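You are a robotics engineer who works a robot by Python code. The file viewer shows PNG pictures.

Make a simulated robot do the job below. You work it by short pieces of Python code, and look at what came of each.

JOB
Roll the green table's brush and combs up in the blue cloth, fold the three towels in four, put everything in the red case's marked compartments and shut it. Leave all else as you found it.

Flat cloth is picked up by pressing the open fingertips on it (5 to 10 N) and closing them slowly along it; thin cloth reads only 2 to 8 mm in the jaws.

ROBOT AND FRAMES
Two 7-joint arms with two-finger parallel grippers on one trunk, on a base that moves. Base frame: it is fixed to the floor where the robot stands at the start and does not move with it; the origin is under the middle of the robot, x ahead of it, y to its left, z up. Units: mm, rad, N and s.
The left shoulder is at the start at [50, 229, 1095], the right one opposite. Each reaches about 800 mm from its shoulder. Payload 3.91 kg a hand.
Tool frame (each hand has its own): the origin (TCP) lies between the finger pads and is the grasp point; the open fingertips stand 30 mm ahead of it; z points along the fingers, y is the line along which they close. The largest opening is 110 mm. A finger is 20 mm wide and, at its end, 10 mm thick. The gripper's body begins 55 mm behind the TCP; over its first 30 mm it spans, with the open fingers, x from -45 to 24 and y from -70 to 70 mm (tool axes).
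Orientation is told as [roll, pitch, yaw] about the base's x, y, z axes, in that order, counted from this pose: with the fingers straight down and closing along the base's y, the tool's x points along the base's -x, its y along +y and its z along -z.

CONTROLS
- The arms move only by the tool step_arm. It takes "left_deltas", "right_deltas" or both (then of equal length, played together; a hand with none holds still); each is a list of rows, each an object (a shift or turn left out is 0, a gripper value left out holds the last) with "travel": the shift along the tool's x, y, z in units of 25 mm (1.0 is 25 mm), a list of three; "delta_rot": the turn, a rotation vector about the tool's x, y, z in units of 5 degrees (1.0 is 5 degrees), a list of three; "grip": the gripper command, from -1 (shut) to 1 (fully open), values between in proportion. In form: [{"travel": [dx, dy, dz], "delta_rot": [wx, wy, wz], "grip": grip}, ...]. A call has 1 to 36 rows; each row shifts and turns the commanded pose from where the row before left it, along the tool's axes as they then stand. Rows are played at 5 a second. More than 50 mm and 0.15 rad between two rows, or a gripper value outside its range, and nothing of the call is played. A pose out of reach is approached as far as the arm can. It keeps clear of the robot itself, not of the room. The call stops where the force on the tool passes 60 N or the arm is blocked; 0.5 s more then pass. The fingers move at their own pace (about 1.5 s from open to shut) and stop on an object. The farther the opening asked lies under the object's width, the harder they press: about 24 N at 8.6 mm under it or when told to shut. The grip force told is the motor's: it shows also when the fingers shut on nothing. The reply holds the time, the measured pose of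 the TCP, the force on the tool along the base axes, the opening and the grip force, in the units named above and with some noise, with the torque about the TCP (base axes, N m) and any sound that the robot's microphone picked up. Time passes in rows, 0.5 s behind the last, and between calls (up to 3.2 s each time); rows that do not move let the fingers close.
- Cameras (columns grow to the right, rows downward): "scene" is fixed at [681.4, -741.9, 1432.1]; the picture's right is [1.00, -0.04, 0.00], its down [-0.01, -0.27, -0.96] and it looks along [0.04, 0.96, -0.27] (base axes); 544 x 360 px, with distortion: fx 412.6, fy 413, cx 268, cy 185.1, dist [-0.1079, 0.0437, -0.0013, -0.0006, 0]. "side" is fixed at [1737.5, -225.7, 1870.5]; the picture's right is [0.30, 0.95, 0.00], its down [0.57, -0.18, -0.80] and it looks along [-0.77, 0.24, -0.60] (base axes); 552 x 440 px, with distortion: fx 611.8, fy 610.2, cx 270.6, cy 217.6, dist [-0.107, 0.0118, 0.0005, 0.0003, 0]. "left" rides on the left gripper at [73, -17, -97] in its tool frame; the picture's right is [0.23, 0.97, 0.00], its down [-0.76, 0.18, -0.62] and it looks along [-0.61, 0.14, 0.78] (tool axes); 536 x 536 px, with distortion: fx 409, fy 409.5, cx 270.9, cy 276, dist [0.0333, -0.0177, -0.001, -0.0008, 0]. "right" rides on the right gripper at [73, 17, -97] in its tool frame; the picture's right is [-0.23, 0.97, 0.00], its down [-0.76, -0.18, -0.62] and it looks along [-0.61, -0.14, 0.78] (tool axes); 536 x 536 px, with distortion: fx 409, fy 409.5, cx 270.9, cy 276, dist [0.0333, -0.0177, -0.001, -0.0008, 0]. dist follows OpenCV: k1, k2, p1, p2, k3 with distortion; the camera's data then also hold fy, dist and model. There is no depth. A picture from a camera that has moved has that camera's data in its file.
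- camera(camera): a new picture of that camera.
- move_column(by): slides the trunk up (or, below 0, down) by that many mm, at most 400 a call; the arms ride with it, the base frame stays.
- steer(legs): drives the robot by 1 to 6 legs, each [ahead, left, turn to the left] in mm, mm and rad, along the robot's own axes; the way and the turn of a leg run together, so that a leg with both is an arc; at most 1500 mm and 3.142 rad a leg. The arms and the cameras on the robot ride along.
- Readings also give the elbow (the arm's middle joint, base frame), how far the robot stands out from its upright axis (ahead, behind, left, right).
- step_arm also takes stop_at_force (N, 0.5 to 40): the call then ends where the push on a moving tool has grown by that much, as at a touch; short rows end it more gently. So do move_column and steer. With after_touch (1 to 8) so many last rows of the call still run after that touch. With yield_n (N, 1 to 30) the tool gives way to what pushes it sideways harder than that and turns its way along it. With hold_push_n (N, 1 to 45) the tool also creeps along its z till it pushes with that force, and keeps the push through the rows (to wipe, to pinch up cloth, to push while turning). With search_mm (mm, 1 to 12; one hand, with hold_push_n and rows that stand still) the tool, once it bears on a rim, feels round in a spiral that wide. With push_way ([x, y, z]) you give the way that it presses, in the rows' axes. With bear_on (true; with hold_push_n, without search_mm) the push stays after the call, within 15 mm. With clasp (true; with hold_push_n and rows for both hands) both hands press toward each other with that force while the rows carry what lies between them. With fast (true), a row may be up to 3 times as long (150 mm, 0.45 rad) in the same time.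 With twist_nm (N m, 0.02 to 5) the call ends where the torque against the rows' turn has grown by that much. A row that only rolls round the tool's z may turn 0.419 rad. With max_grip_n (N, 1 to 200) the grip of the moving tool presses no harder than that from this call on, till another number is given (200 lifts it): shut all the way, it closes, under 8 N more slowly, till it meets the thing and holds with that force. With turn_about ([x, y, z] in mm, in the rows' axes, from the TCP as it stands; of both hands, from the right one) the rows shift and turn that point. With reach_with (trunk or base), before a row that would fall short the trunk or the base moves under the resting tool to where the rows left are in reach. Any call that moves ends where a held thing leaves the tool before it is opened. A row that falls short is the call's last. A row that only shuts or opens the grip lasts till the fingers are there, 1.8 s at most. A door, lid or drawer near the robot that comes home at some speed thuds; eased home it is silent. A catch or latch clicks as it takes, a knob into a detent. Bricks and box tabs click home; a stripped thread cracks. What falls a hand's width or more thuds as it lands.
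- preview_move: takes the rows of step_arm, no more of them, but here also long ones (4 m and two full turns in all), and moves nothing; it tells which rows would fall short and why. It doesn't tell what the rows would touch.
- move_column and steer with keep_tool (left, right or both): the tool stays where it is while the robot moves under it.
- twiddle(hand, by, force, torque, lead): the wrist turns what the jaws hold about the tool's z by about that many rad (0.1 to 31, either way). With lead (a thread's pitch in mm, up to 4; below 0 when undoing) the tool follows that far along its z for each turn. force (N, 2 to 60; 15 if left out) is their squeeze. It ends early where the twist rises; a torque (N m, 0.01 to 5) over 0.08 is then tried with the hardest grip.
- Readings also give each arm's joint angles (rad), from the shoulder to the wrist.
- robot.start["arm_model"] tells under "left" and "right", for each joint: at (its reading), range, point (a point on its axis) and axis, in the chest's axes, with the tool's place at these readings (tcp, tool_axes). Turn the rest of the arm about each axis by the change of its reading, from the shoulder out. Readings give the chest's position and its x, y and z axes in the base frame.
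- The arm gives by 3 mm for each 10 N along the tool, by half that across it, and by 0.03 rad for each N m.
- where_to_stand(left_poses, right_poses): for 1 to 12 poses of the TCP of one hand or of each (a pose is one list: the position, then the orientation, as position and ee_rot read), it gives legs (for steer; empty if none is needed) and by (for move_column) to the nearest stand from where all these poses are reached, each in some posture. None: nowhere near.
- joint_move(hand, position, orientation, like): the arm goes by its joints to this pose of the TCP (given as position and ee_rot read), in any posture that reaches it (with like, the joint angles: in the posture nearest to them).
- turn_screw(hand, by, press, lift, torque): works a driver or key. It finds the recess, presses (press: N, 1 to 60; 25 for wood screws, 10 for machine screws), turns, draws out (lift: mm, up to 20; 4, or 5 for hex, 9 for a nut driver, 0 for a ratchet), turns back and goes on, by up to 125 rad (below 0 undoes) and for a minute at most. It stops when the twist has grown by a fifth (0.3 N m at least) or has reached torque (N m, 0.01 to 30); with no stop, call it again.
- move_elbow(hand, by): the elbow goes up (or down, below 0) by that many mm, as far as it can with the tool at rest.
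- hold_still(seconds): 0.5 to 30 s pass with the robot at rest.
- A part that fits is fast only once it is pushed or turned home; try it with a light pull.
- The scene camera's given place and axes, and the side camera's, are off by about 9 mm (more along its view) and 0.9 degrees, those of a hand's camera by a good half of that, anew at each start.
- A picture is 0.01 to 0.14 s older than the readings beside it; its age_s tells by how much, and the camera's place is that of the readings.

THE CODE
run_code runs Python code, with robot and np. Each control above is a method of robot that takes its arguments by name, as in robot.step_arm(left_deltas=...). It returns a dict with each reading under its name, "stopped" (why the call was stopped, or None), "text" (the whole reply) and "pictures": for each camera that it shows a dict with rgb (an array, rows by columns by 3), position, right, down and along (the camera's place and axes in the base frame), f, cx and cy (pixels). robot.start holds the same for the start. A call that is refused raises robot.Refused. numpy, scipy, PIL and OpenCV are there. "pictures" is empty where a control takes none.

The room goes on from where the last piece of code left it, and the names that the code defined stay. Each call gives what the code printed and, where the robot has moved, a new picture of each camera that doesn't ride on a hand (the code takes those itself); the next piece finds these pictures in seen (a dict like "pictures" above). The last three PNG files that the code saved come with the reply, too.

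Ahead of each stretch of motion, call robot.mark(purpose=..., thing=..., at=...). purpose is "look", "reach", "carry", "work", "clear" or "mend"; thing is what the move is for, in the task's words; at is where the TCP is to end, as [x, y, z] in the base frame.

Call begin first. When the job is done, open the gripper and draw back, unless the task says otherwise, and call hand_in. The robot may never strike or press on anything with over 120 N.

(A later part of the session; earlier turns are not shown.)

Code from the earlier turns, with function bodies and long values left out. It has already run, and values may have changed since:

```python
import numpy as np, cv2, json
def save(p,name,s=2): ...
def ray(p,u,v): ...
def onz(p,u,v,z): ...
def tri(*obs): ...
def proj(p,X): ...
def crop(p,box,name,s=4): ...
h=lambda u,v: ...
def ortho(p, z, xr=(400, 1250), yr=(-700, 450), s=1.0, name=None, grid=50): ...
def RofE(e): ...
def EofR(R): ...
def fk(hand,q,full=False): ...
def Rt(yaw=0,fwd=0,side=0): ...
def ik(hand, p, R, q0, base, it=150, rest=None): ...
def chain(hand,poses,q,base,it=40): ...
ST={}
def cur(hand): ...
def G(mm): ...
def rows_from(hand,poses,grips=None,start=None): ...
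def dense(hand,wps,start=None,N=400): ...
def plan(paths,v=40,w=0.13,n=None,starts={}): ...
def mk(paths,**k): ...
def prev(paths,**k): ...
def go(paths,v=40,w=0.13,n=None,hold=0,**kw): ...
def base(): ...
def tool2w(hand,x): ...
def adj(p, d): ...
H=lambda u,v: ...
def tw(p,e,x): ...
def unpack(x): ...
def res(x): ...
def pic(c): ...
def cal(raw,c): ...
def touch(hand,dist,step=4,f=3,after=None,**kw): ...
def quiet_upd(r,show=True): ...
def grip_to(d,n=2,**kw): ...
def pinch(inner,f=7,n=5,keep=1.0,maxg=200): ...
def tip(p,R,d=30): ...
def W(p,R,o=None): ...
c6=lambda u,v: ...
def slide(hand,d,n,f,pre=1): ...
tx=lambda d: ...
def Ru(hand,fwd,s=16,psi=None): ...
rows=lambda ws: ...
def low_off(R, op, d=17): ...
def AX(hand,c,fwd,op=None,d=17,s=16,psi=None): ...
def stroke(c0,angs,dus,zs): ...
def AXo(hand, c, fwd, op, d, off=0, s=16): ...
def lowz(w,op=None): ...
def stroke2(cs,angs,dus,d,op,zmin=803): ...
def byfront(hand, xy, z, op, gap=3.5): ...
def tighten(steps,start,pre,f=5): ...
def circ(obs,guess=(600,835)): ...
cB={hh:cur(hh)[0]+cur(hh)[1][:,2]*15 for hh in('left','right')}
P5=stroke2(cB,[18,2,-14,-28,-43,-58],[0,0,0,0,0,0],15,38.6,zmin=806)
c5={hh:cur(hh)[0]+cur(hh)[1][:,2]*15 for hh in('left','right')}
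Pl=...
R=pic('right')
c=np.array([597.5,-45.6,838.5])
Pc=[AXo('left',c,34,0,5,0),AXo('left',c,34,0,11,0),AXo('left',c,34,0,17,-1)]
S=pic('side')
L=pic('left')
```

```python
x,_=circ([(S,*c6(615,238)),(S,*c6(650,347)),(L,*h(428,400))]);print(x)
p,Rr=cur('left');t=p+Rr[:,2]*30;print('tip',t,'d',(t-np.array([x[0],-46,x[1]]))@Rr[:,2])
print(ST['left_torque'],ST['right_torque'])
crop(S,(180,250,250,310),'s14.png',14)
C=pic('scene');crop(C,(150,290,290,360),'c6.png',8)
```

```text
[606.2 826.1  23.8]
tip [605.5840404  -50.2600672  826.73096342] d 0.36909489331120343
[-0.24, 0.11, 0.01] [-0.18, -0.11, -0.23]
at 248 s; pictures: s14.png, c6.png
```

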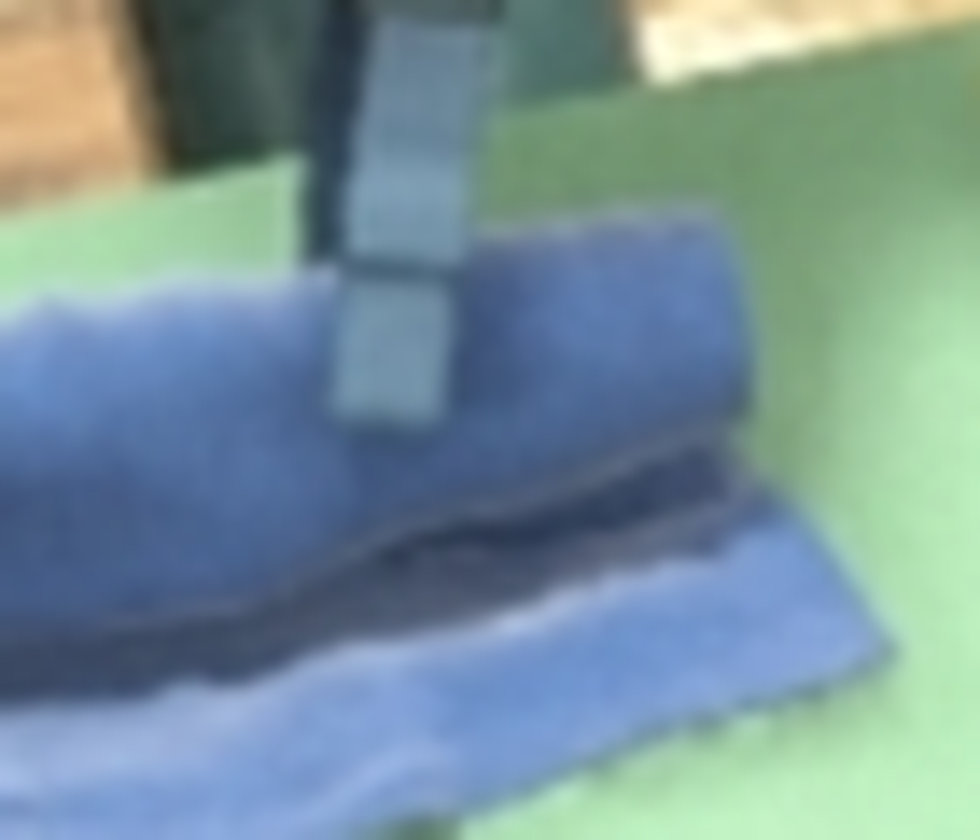

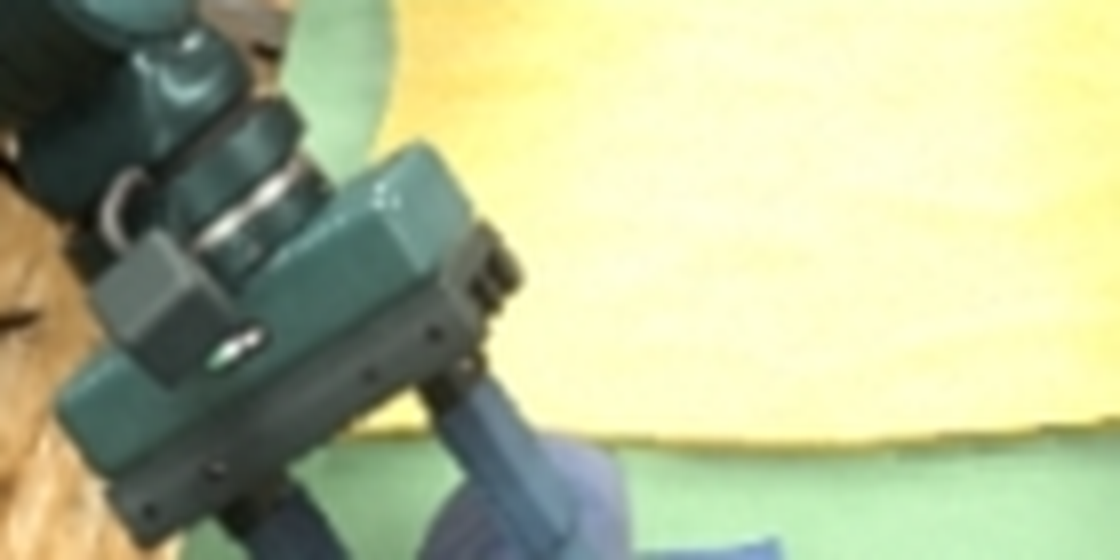

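```python
c=np.array([605.,-45.6,827])
Pc=[AXo('left',c,31,58,1,5),AXo('left',c,20,58,8,5),AXo('left',c,14,58,13,4)]
print([lowz(w) for w in Pc])
robot.mark(purpose='mend',thing='deepen the grip on the blue cloth roll',at=Pc[-1][0].round().tolist())
go({'left':Pc},n=5,max_grip_n=200)
go({'left':[AXo('left',c,14,0,13.5,-1)]},n=3,hold=3,max_grip_n=14)
S=pic('side'); L=pic('left')
crop(S,(100,230,260,380),'s6.png',6); save(L,'l.png',2)
```

```text
[np.float64(806.3), np.float64(805.6), np.float64(803.7)]
t 249.0 stopped: None base [232.8, -116.3, -0.004] chest z 1100.6
  left [605.1, -41.5, 842.1] [-14.8  15.3  85.2] F [0.0, 0.2, -0.5] open 58.5 grip 0.1 q [ 1.47  0.74 -1.77  2.22 -2.04  1.12 -0.03]
  right [615.6, -210.5, 848.0] [ -59.     8.6 -104.5] F [0.5, -0.5, -0.2] open 24.6 grip 12.8 q [ 1.5   0.4  -2.    1.24 -0.56  1.65 -0.76]
  miss left [ 0.1 -0.6 -1.7]
t 250.6 stopped: None base [232.8, -116.3, -0.004] chest z 1100.6
  left [600.0, -41.0, 841.4] [-14.5  15.4  85.7] F [1.6, 0.0, -0.4] open 41.2 grip 14.1 q [ 1.47  0.74 -1.77  2.24 -2.04  1.12 -0.01]
  right [614.9, -210.4, 847.6] [ -59.     8.6 -104.4] F [-0.7, -0.1, -0.1] open 24.9 grip 12.7 q [ 1.5   0.4  -2.    1.24 -0.56  1.65 -0.76]
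  extra {'left_mean force': [1.46, 0.19, -0.45], 'right_mean force': [-0.64, -0.44, -0.14]}
  miss left [-0.2 -0.  -0.7]
at 251 s; pictures: scene, side, s6.png, l.png
```

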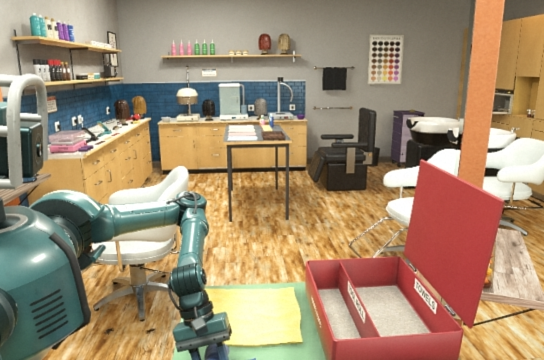

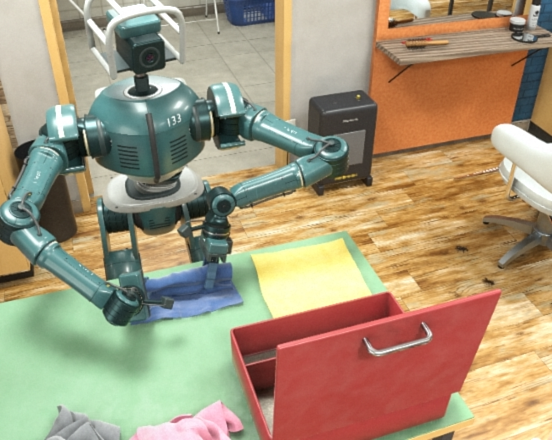

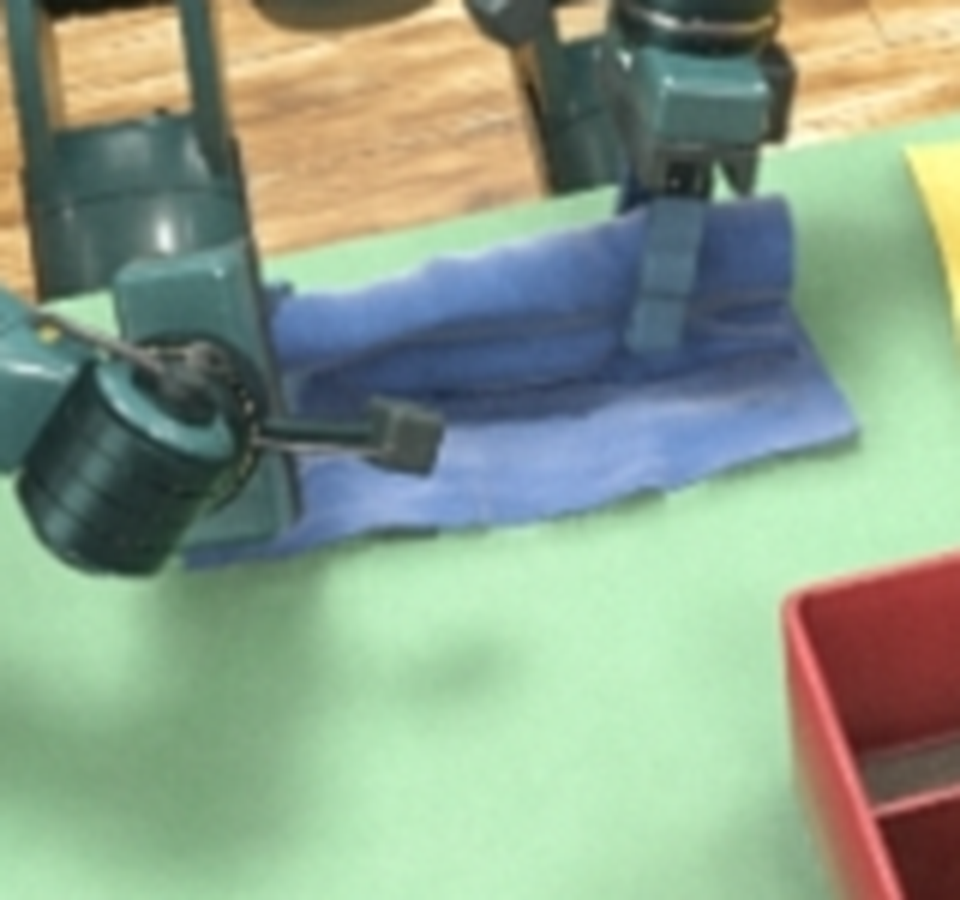

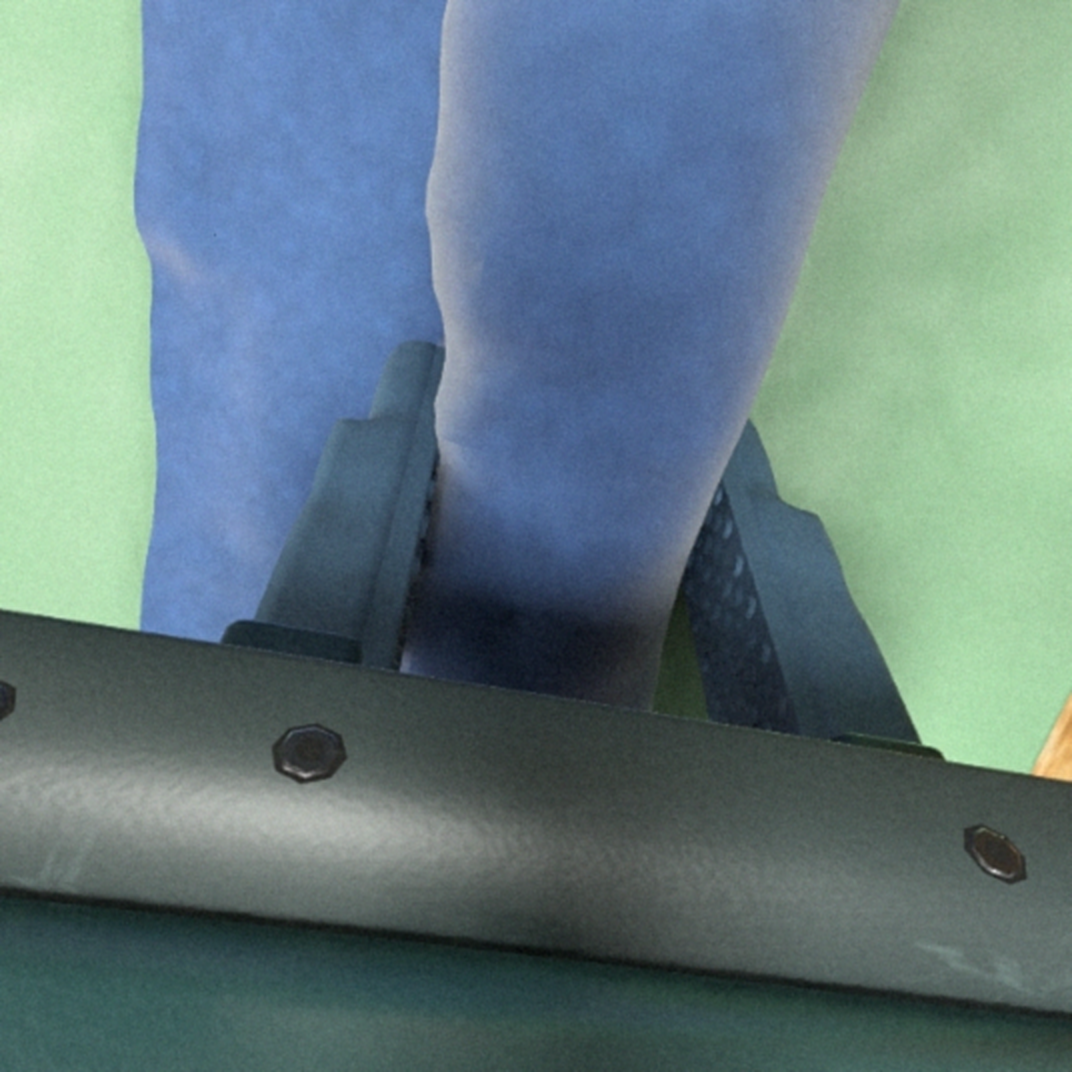

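```python
print(circ([(S,*c6(615,218)),(S,*c6(610,320)),(L,*h(440,420))]))
c=c5['right']+[0,0,-2]
Pr=[AXo('right',c,-57,46,12,-9),AXo('right',c,-44,84,-8,-10),AXo('right',c,-10,84,-4,0),AXo('right',c,14,70,14,0)]
print([lowz(w) for w in Pr])
robot.mark(purpose='reach',thing='blue cloth roll (next grip, right hand)',at=Pr[-1][0].round().tolist())
r=go({'right':Pr},v=12,w=0.13,max_grip_n=200)
R=pic('right');save(R,'r0.png',2)
if not r['stopped']:
    Pc=[AXo('right',c,14,0,24,0)]
    print(lowz(Pc[0],26))
    robot.mark(purpose='work',thing='grip the blue cloth roll',at=Pc[-1][0].round().tolist())
    go({'right':Pc},n=3,hold=8,max_grip_n=14)
S=pic('side'); R=pic('right')
crop(S,(100,230,260,380),'s6.png',6); save(R,'r.png',2)
```

```text
(array([601.4, 837.1,  20.6]), array([ 0.,  0., -0.]))
[np.float64(811.8), np.float64(814.1), np.float64(831.8), np.float64(813.1)]
t 253.5 stopped: None base [232.8, -116.3, -0.004] chest z 1100.7
  left [600.1, -40.9, 841.3] [-14.4  15.3  85.4] F [0.5, -0.1, -0.8] open 41.2 grip 14.0 q [ 1.47  0.74 -1.77  2.23 -2.04  1.12 -0.02]
  right [599.8, -210.6, 854.4] [ 14.6  15.5 -86.6] F [-0.3, -0.5, -0.2] open 70.3 grip 0.1 q [ 1.89  0.67 -2.18  2.26 -1.95  0.83  0.11]
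  miss right [ 0.4 -0.1 -0.3]
809.1
t 255.7 stopped: None base [232.8, -116.3, -0.004] chest z 1100.7
  left [600.3, -40.9, 841.4] [-14.5  15.3  85.4] F [1.4, 0.1, -0.8] open 41.2 grip 13.8 q [ 1.47  0.74 -1.77  2.23 -2.04  1.12 -0.02]
  right [601.3, -207.9, 845.2] [ 14.1  15.5 -86.9] F [-1.0, -0.8, -0.1] open 26.6 grip 14.4 q [ 1.86  0.66 -2.18  2.24 -1.96  0.82  0.12]
  extra {'left_mean force': [0.88, -0.02, -0.82], 'right_mean force': [-0.5, -0.52, -0.13]}
  miss right [-0.5 -0.1 -0.1]
at 256 s; pictures: scene, side, r0.png, s6.png, r.png
```

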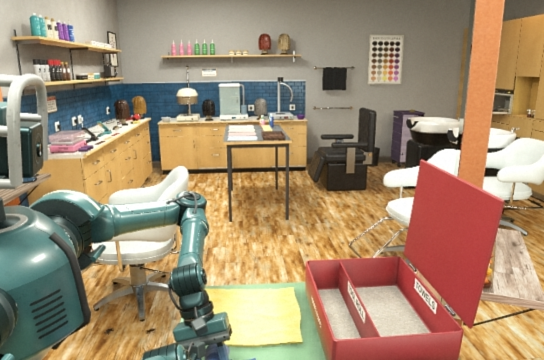

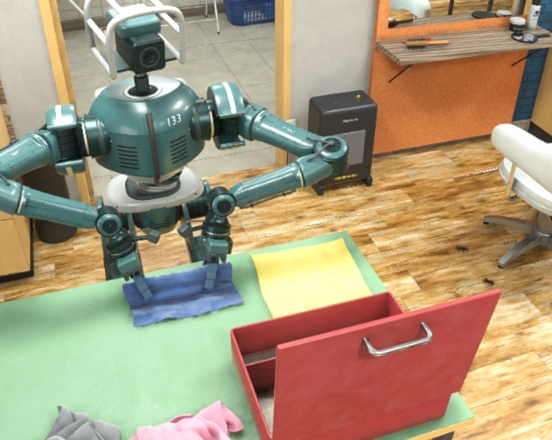

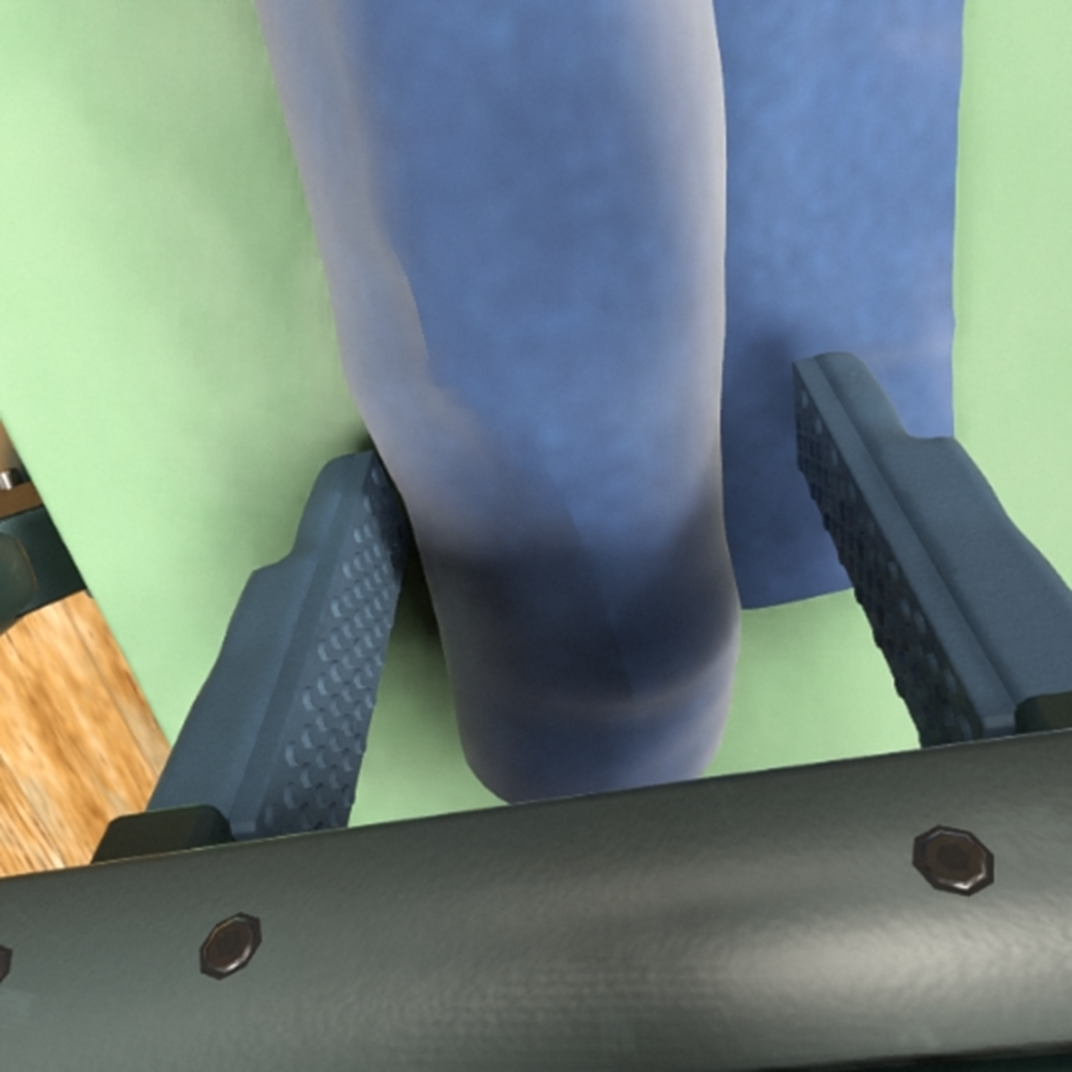

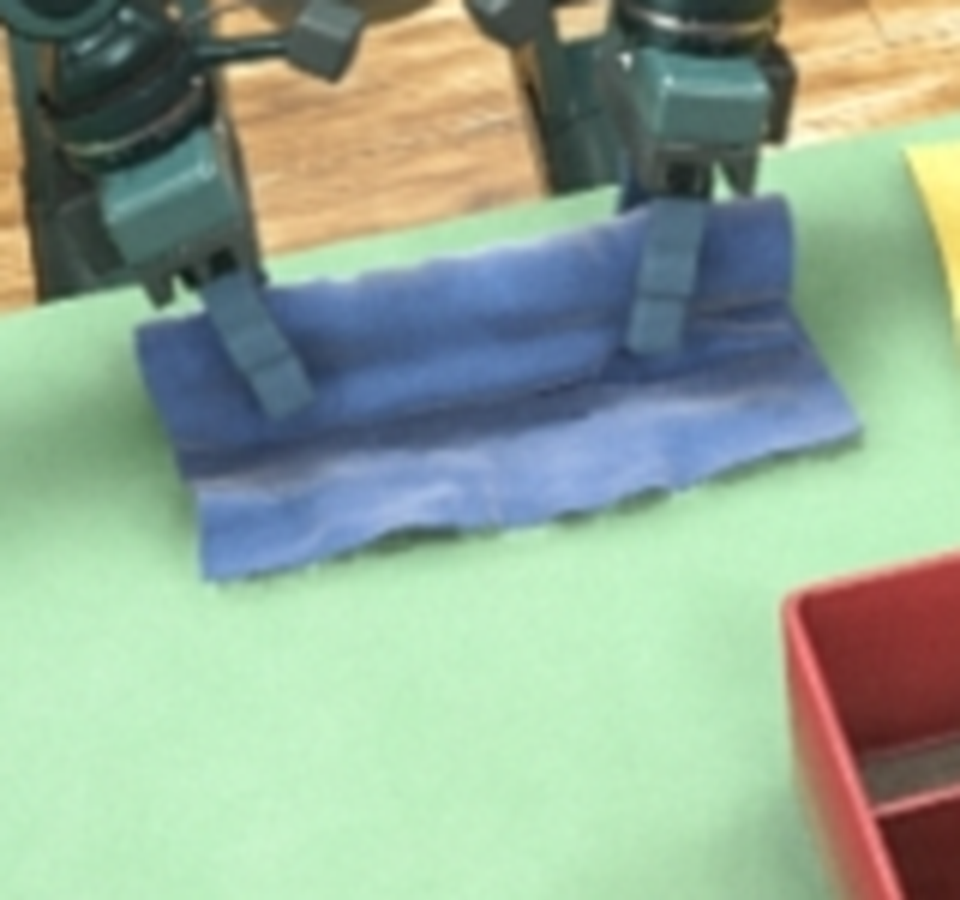

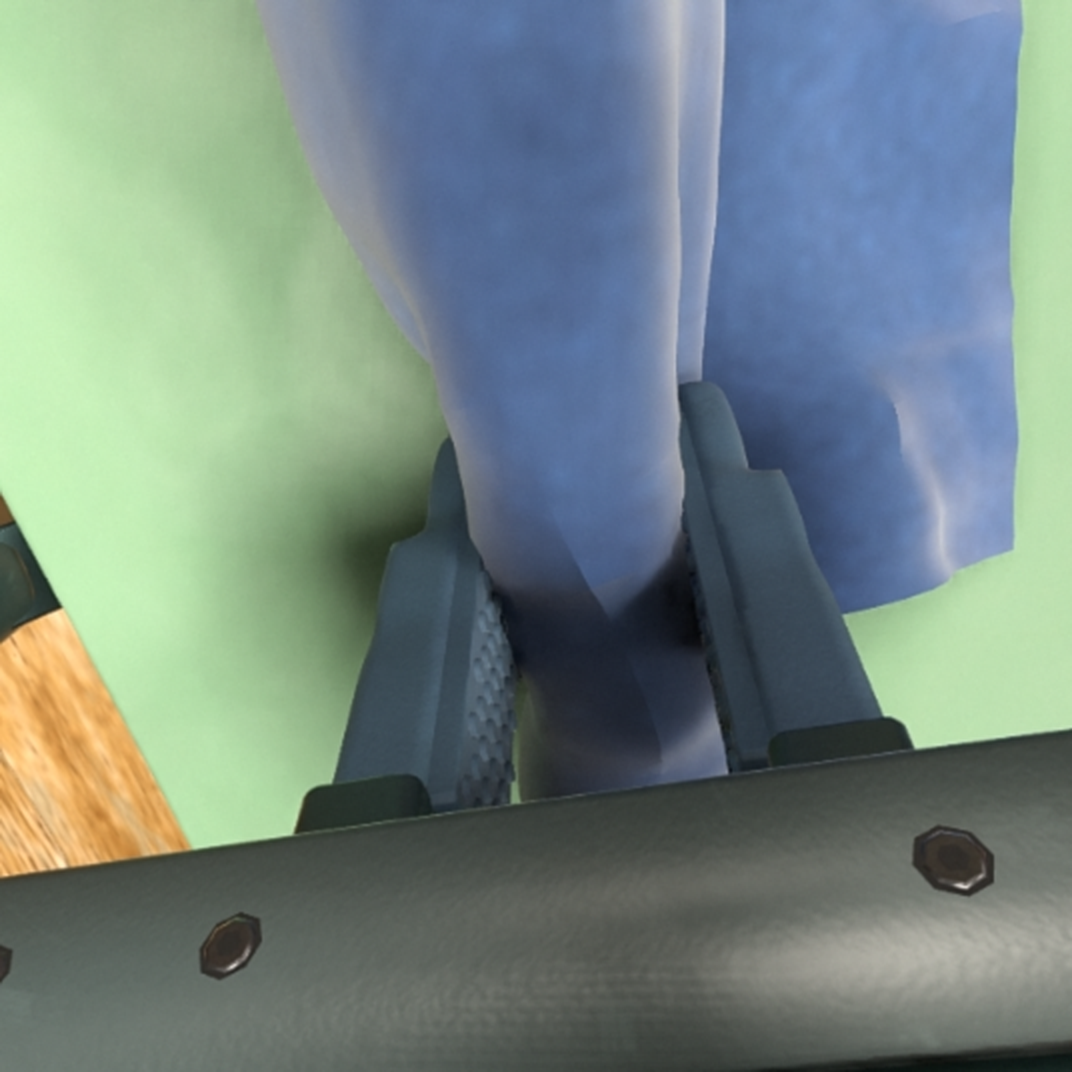

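```python
cB={hh:cur(hh)[0]+cur(hh)[1][:,2]*8 for hh in('left','right')};print(cB)
P6=stroke2(cB,[-2,-16,-30,-44,-58],[0,0,0,0,0],22,41.2,zmin=805)
print([lowz(w,41.2) for w in P6['left']],[lowz(w,26.6) for w in P6['right']])
robot.mark(purpose='work',thing='roll the brush and combs up in the blue cloth',at=P6['left'][-1][0].round().tolist())
go(P6,w=0.12)
S=pic('side'); L=pic('left'); R=pic('right')
crop(S,(100,230,260,380),'s6.png',6); save(L,'l.png',2); save(R,'r.png',2)
```

```text
{'left': array([602.13101483, -43.09846904, 833.92911527]), 'right': array([ 603.13410856, -205.72862765,  837.72195294])}
[np.float64(812.8), np.float64(806.3), np.float64(805.0), np.float64(805.0), np.float64(805.0)] [np.float64(813.0), np.float64(808.3), np.float64(808.6), np.float64(810.1), np.float64(811.2)]
t 258.5 stopped: None base [232.8, -116.3, -0.004] chest z 1100.5
  left [609.3, -40.3, 848.3] [ 59.5   8.5 103. ] F [2.2, -0.8, -3.8] open 40.6 grip 11.7 q [ 1.31  0.42 -1.65  1.25 -0.79  1.76 -0.59]
  right [610.5, -207.9, 849.0] [ -59.1    8.7 -104. ] F [-1.6, -2.8, 1.4] open 26.0 grip 13.0 q [ 1.49  0.41 -1.97  1.26 -0.58  1.65 -0.74]
  miss left [0.6 0.7 0.6]
  miss right [0.9 0.1 1.3]
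at 259 s; pictures: scene, side, s6.png, l.png, r.png
```

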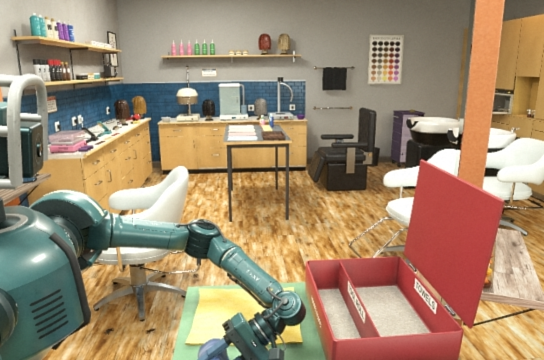

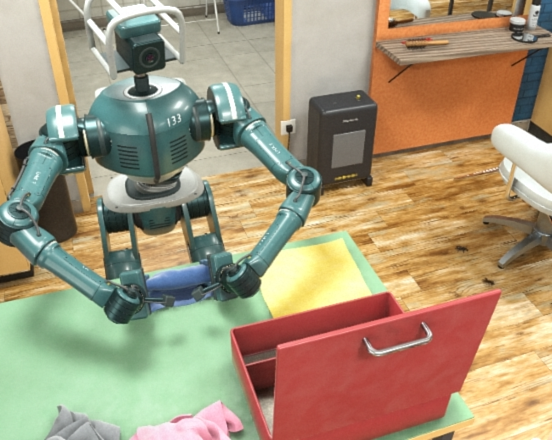

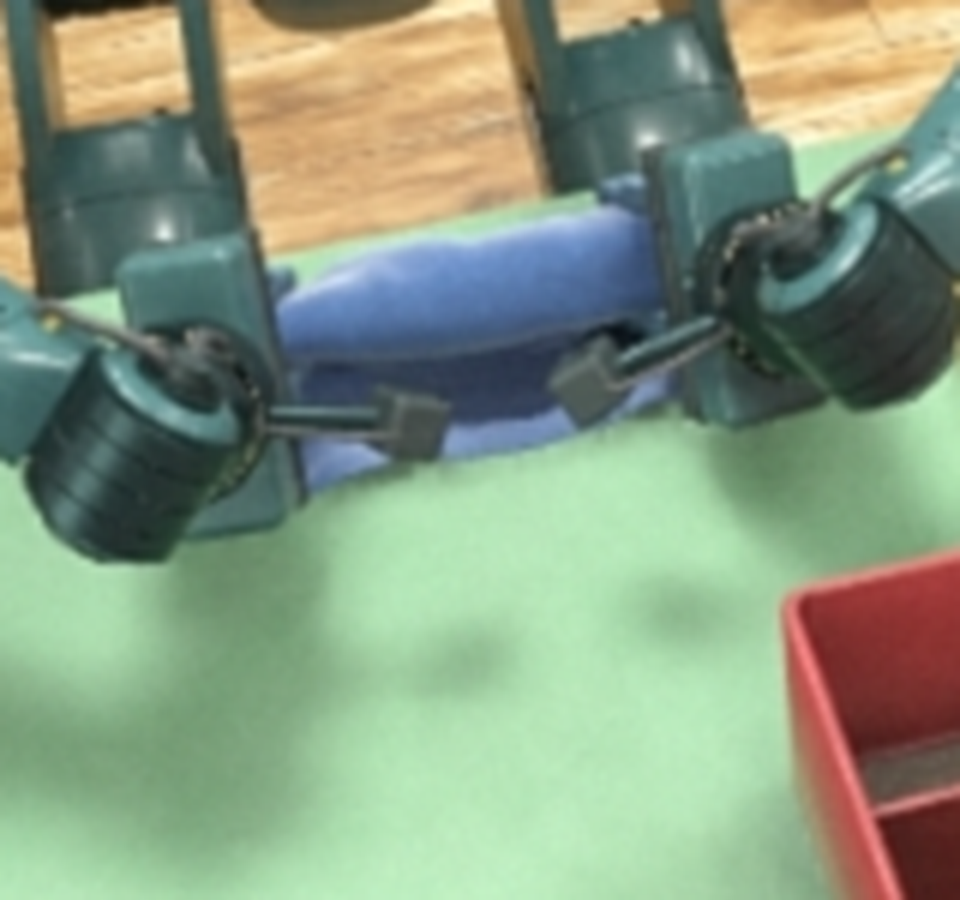

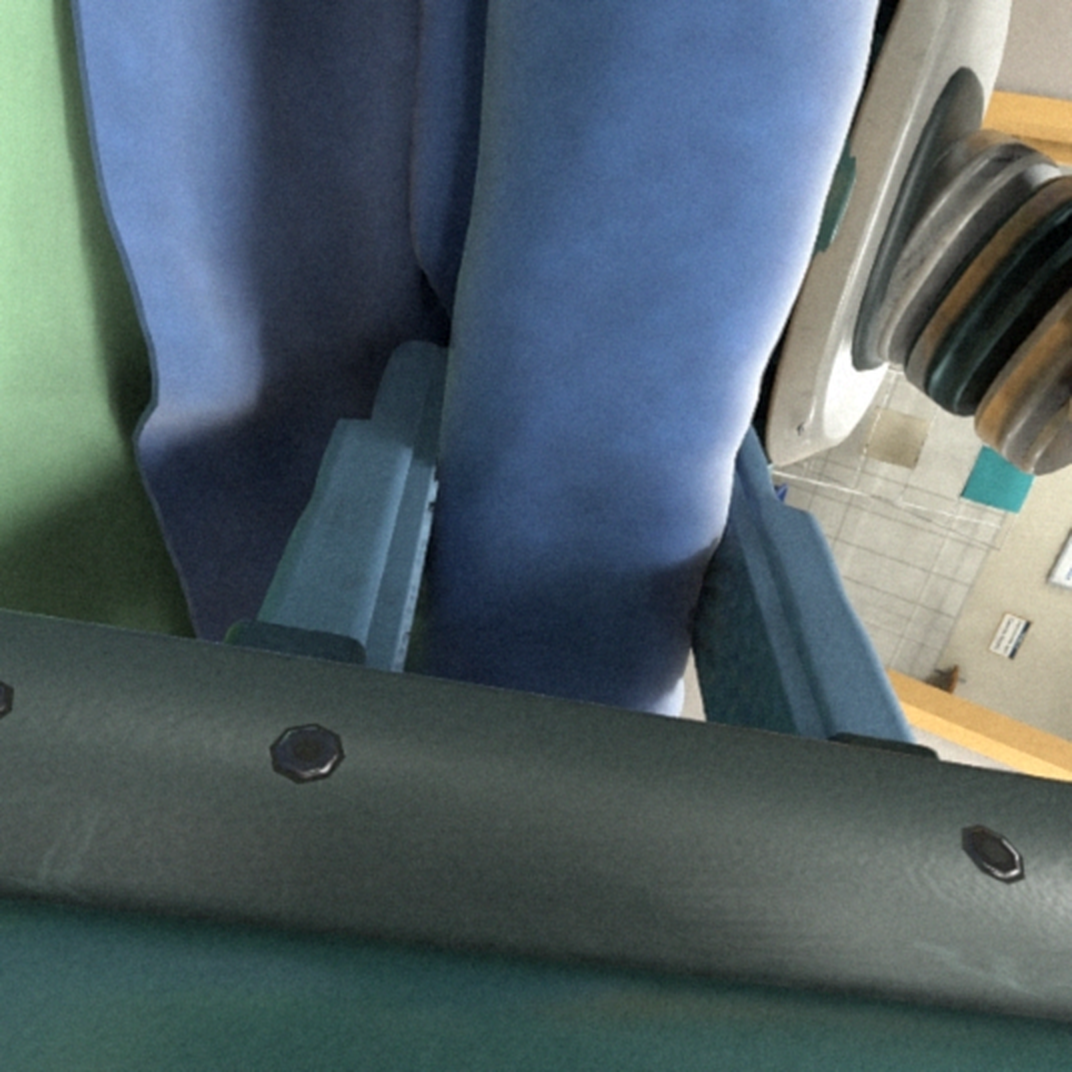

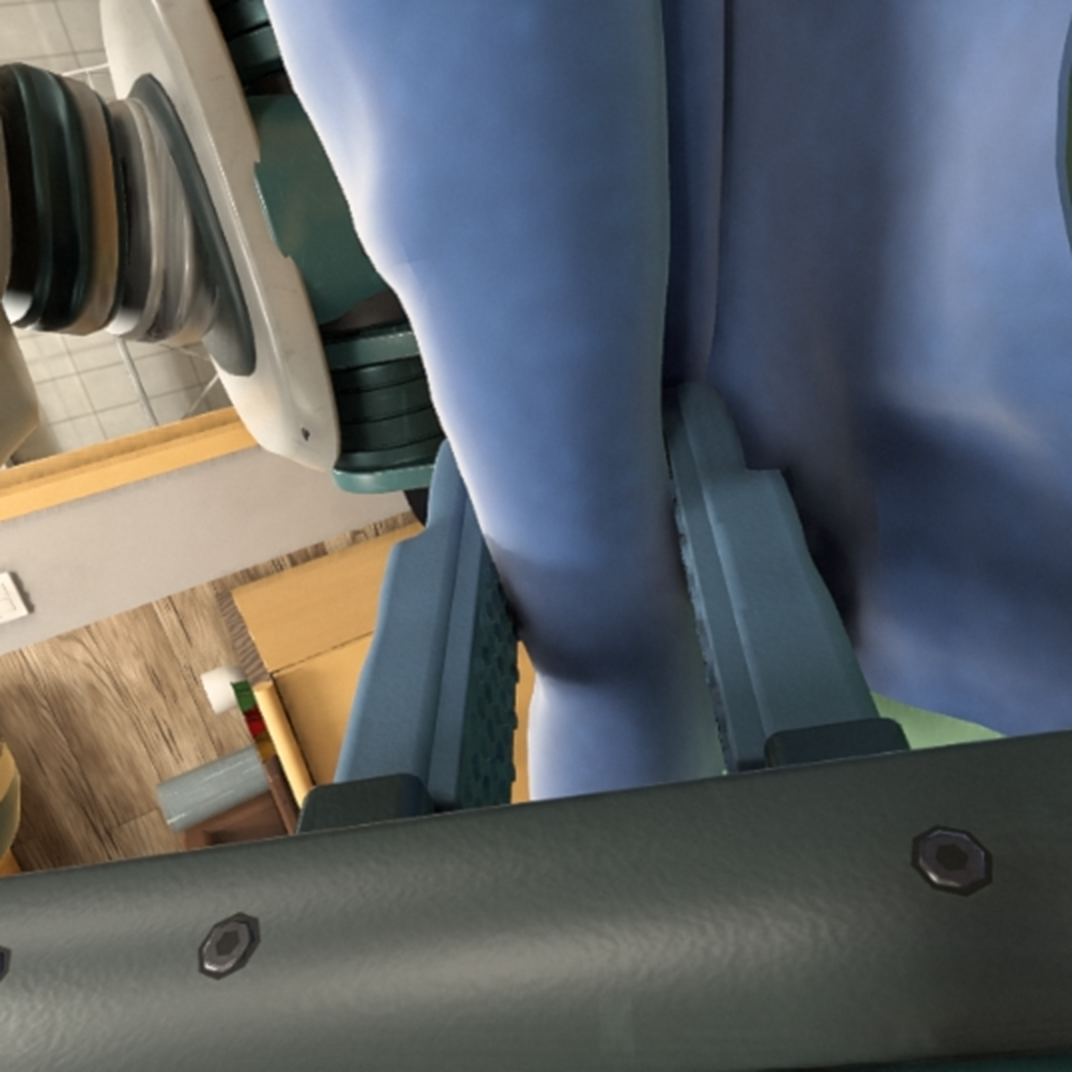

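```python
print('tail',[onz(S,*c6(u,v),802).round().tolist() for u,v in[(310,490),(500,452),(680,398)]])
c6_={hh:cur(hh)[0]+cur(hh)[1][:,2]*8 for hh in('left','right')};print(c6_)
c=c6_['left']+[0,0,-2]
Pl=[AXo('left',c,-57,58,17,-9),AXo('left',c,-44,92,-8,-10),AXo('left',c,-4,98,-6,0),AXo('left',c,16,94,6,0),AXo('left',c,24,84,15,1)]
print([lowz(w) for w in Pl])
robot.mark(purpose='reach',thing='blue cloth roll (last grip, left hand)',at=Pl[-1][0].round().tolist())
go({'left':Pl},v=12,w=0.13,max_grip_n=200)
S=pic('side'); L=pic('left'); R=pic('right')
crop(S,(100,230,260,380),'s6.png',6); save(L,'l.png',2)
```

```text
tail [[657.0, -202.0, 802.0], [658.0, -124.0, 802.0], [649.0, -47.0, 802.0]]
{'left': array([602.72095571, -42.436065  , 844.28087043]), 'right': array([ 603.99163041, -205.63665616,  844.93571656])}
[np.float64(806.7), np.float64(813.9), np.float64(841.2), np.float64(818.4), np.float64(805.8)]
t 261.6 stopped: None base [232.8, -116.3, -0.004] chest z 1101.2
  left [597.3, -39.5, 856.2] [-25.2  14.4  82.5] F [0.5, 0.6, -0.8] open 83.7 grip 0.1 q [ 1.5   0.75 -1.83  2.35 -2.28  1.16  0.13]
  right [610.2, -208.1, 848.3] [ -58.7    8.3 -104.4] F [0.0, -0.4, -0.9] open 24.9 grip 13.4 q [ 1.51  0.4  -2.    1.27 -0.56  1.63 -0.74]
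  miss left [-0.5 -1.3  0.3]
at 262 s; pictures: scene, side, s6.png, l.png
```

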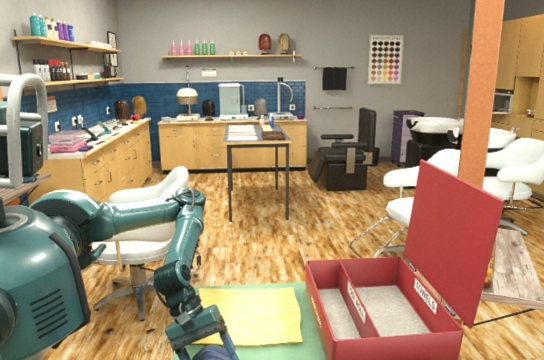

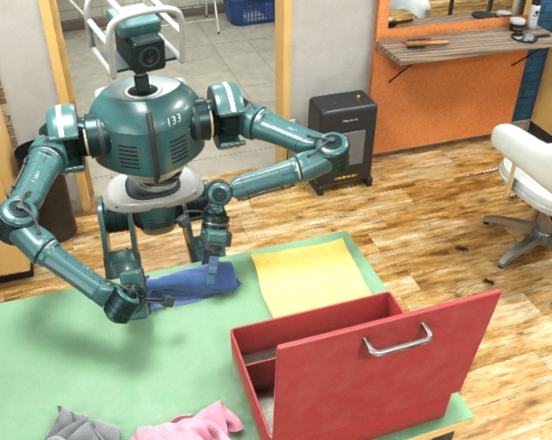

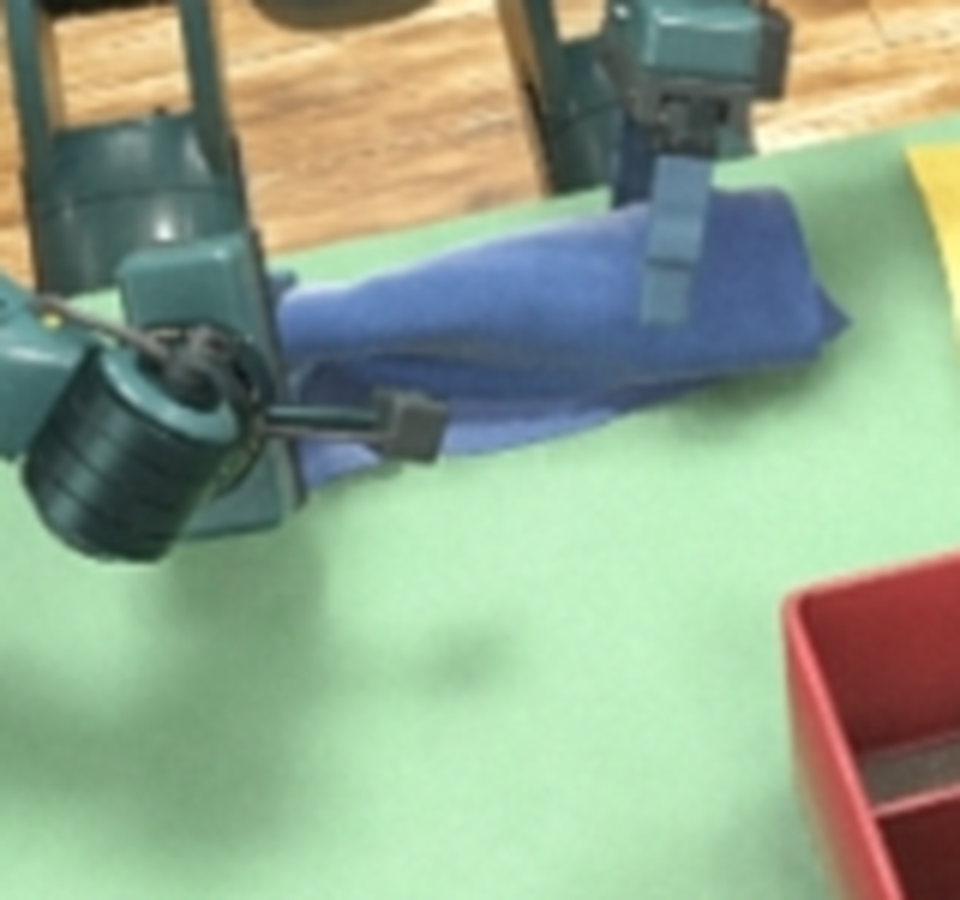

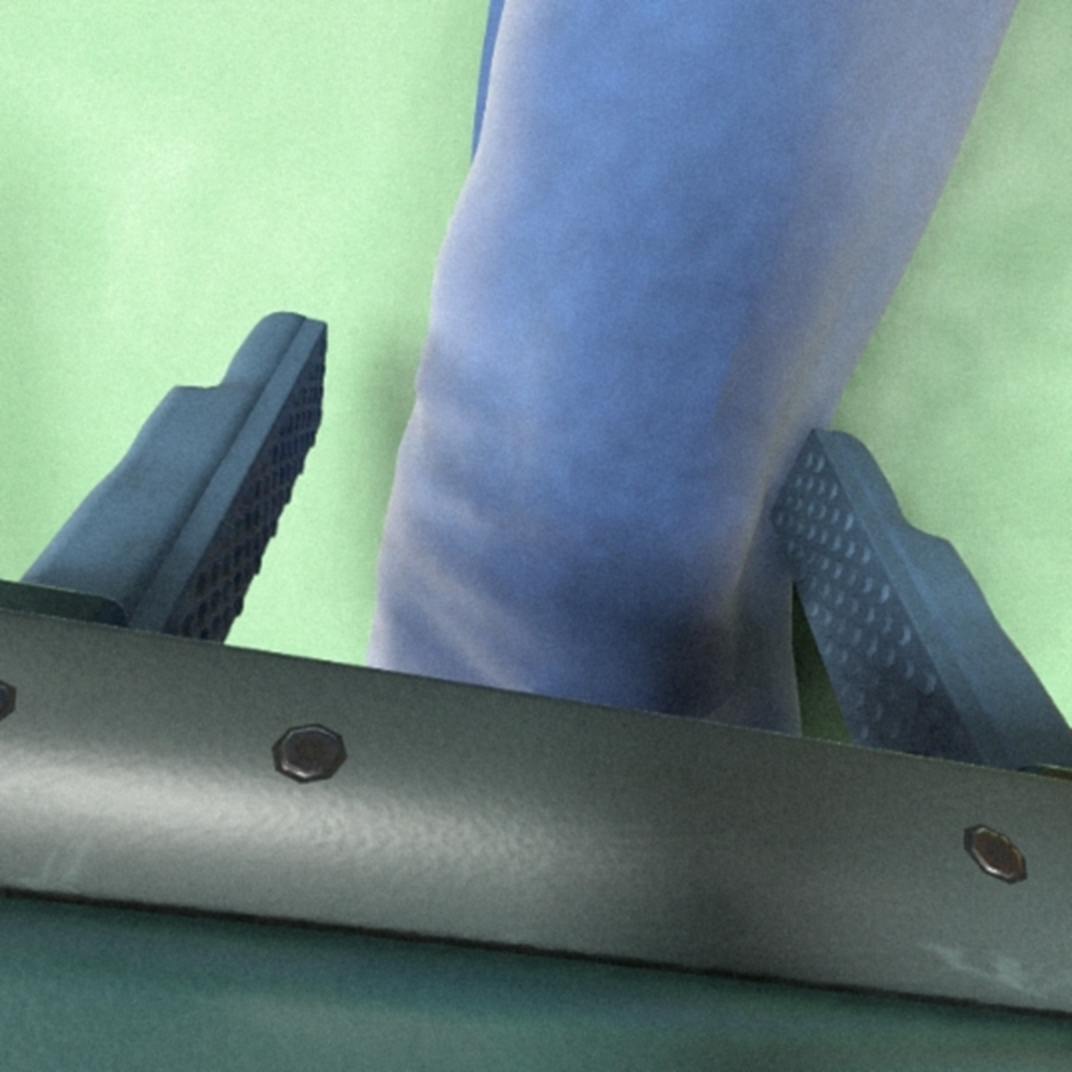

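```python
c=np.array([602.7,-43,841.5])
Pc=[AXo('left',c,24,0,17,1),AXo('left',c,24,0,22,-1)]
print([lowz(w,o) for w,o in zip(Pc,(70,44))])
robot.mark(purpose='work',thing='grip the blue cloth roll',at=Pc[-1][0].round().tolist())
go({'left':Pc},n=8,hold=4,max_grip_n=14)
S=pic('side'); L=pic('left')
crop(S,(100,230,260,380),'s6.png',6); save(L,'l.png',2)
```

```text
[np.float64(806.2), np.float64(806.2)]
t 264.1 stopped: None base [232.8, -116.3, -0.004] chest z 1101.2
  left [598.5, -40.1, 848.0] [-24.6  14.8  82.8] F [0.4, 1.2, -0.8] open 40.0 grip 14.4 q [ 1.48  0.75 -1.83  2.34 -2.3   1.14  0.12]
  right [610.3, -208.5, 848.2] [ -58.8    8.3 -104.6] F [0.0, -0.9, -1.1] open 24.9 grip 13.5 q [ 1.51  0.41 -2.    1.27 -0.56  1.63 -0.74]
  extra {'left_mean force': [0.49, 1.21, -0.63], 'right_mean force': [-0.04, -0.91, -1.08]}
  miss left [-0.2  0.6 -0.1]
at 264 s; pictures: scene, side, s6.png, l.png
```

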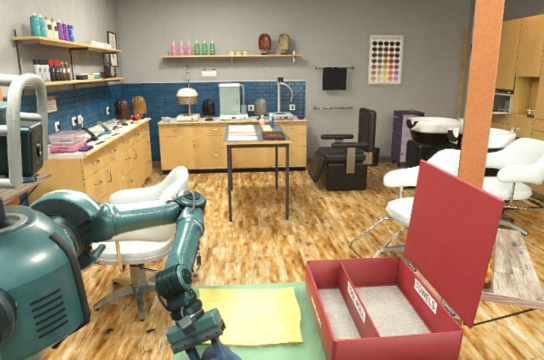

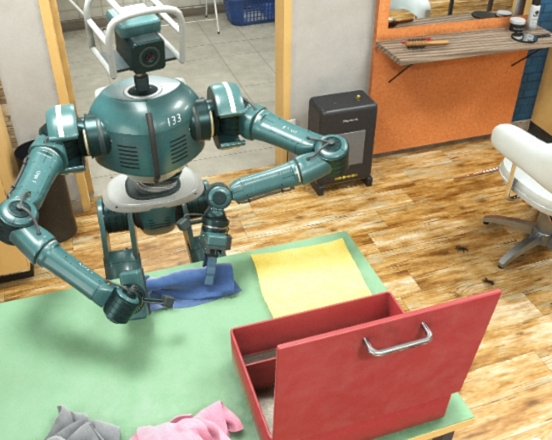

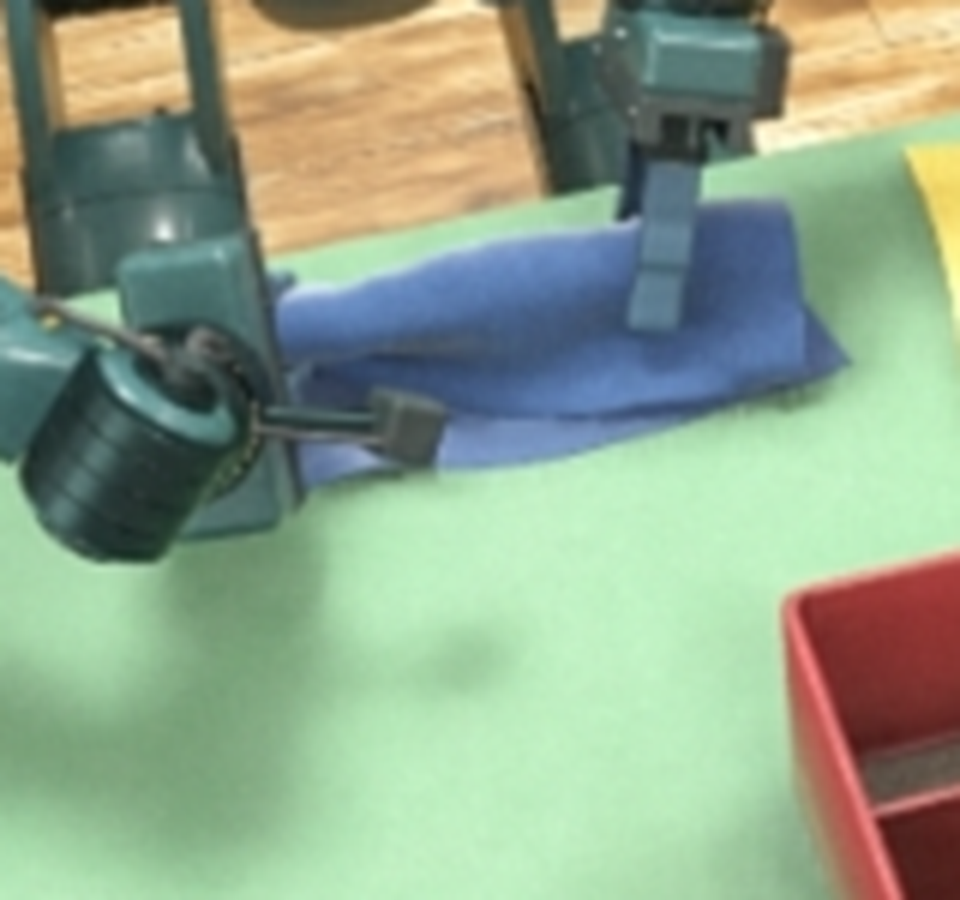

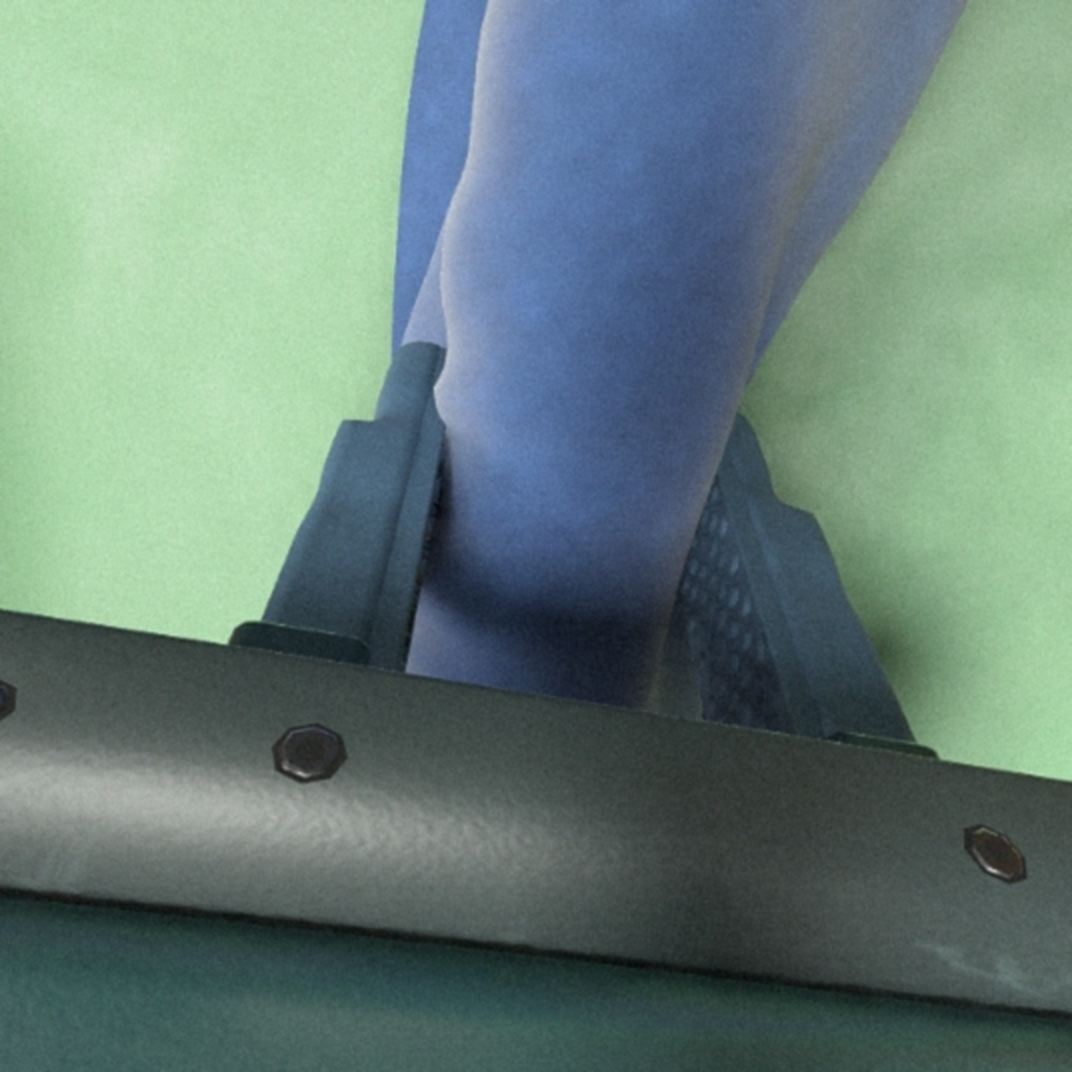

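```python
c=c6_['right']+[0,0,-2]
Pr=[AXo('right',c,-57,44,19,-7),AXo('right',c,-46,80,-6,-12),AXo('right',c,-6,88,-6,0),AXo('right',c,16,84,8,0),AXo('right',c,24,76,17,0)]
print([lowz(w) for w in Pr])
robot.mark(purpose='reach',thing='blue cloth roll (last grip, right hand)',at=Pr[-1][0].round().tolist())
r=go({'right':Pr},v=12,w=0.13,max_grip_n=200)
R=pic('right');save(R,'r0.png',2)
if not r['stopped']:
    Pc=[AXo('right',c,24,0,26,0)]
    print(lowz(Pc[0],26))
    robot.mark(purpose='work',thing='grip the blue cloth roll',at=Pc[-1][0].round().tolist())
    go({'right':Pc},n=7,hold=5,max_grip_n=14)
S=pic('side'); R=pic('right')
crop(S,(100,230,260,380),'s6.png',6); save(R,'r.png',2)
```

```text
[np.float64(810.5), np.float64(817.7), np.float64(840.3), np.float64(818.6), np.float64(806.0)]
t 267.3 stopped: None base [232.8, -116.3, -0.004] chest z 1094.6
  left [598.5, -40.1, 847.5] [-24.5  14.7  82.7] F [0.7, 0.5, -1.1] open 38.4 grip 14.6 q [ 1.5   0.75 -1.82  2.34 -2.27  1.15  0.12]
  right [598.6, -208.6, 854.5] [ 24.8  14.8 -83.7] F [0.0, -0.7, 0.0] open 75.9 grip 0.0 q [ 1.9   0.66 -2.22  2.36 -2.26  0.89  0.34]
  miss right [-0.3  0.6  0.1]
808.2
t 269.9 stopped: None base [232.8, -116.3, -0.004] chest z 1094.6
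  left [598.7, -40.1, 847.5] [-24.5  14.8  82.9] F [1.6, 0.4, -1.0] open 38.4 grip 14.0 q [ 1.5   0.75 -1.82  2.34 -2.27  1.15  0.12]
  right [602.2, -206.8, 846.0] [ 24.9  14.7 -84. ] F [-1.0, -0.6, -0.4] open 25.8 grip 13.1 q [ 1.87  0.65 -2.22  2.34 -2.29  0.89  0.35]
  extra {'left_mean force': [1.45, 0.36, -0.99], 'right_mean force': [-0.89, -0.48, -0.23]}
  miss right [-0.2 -0.1 -0.4]
at 270 s; pictures: scene, side, r0.png, s6.png, r.png
```

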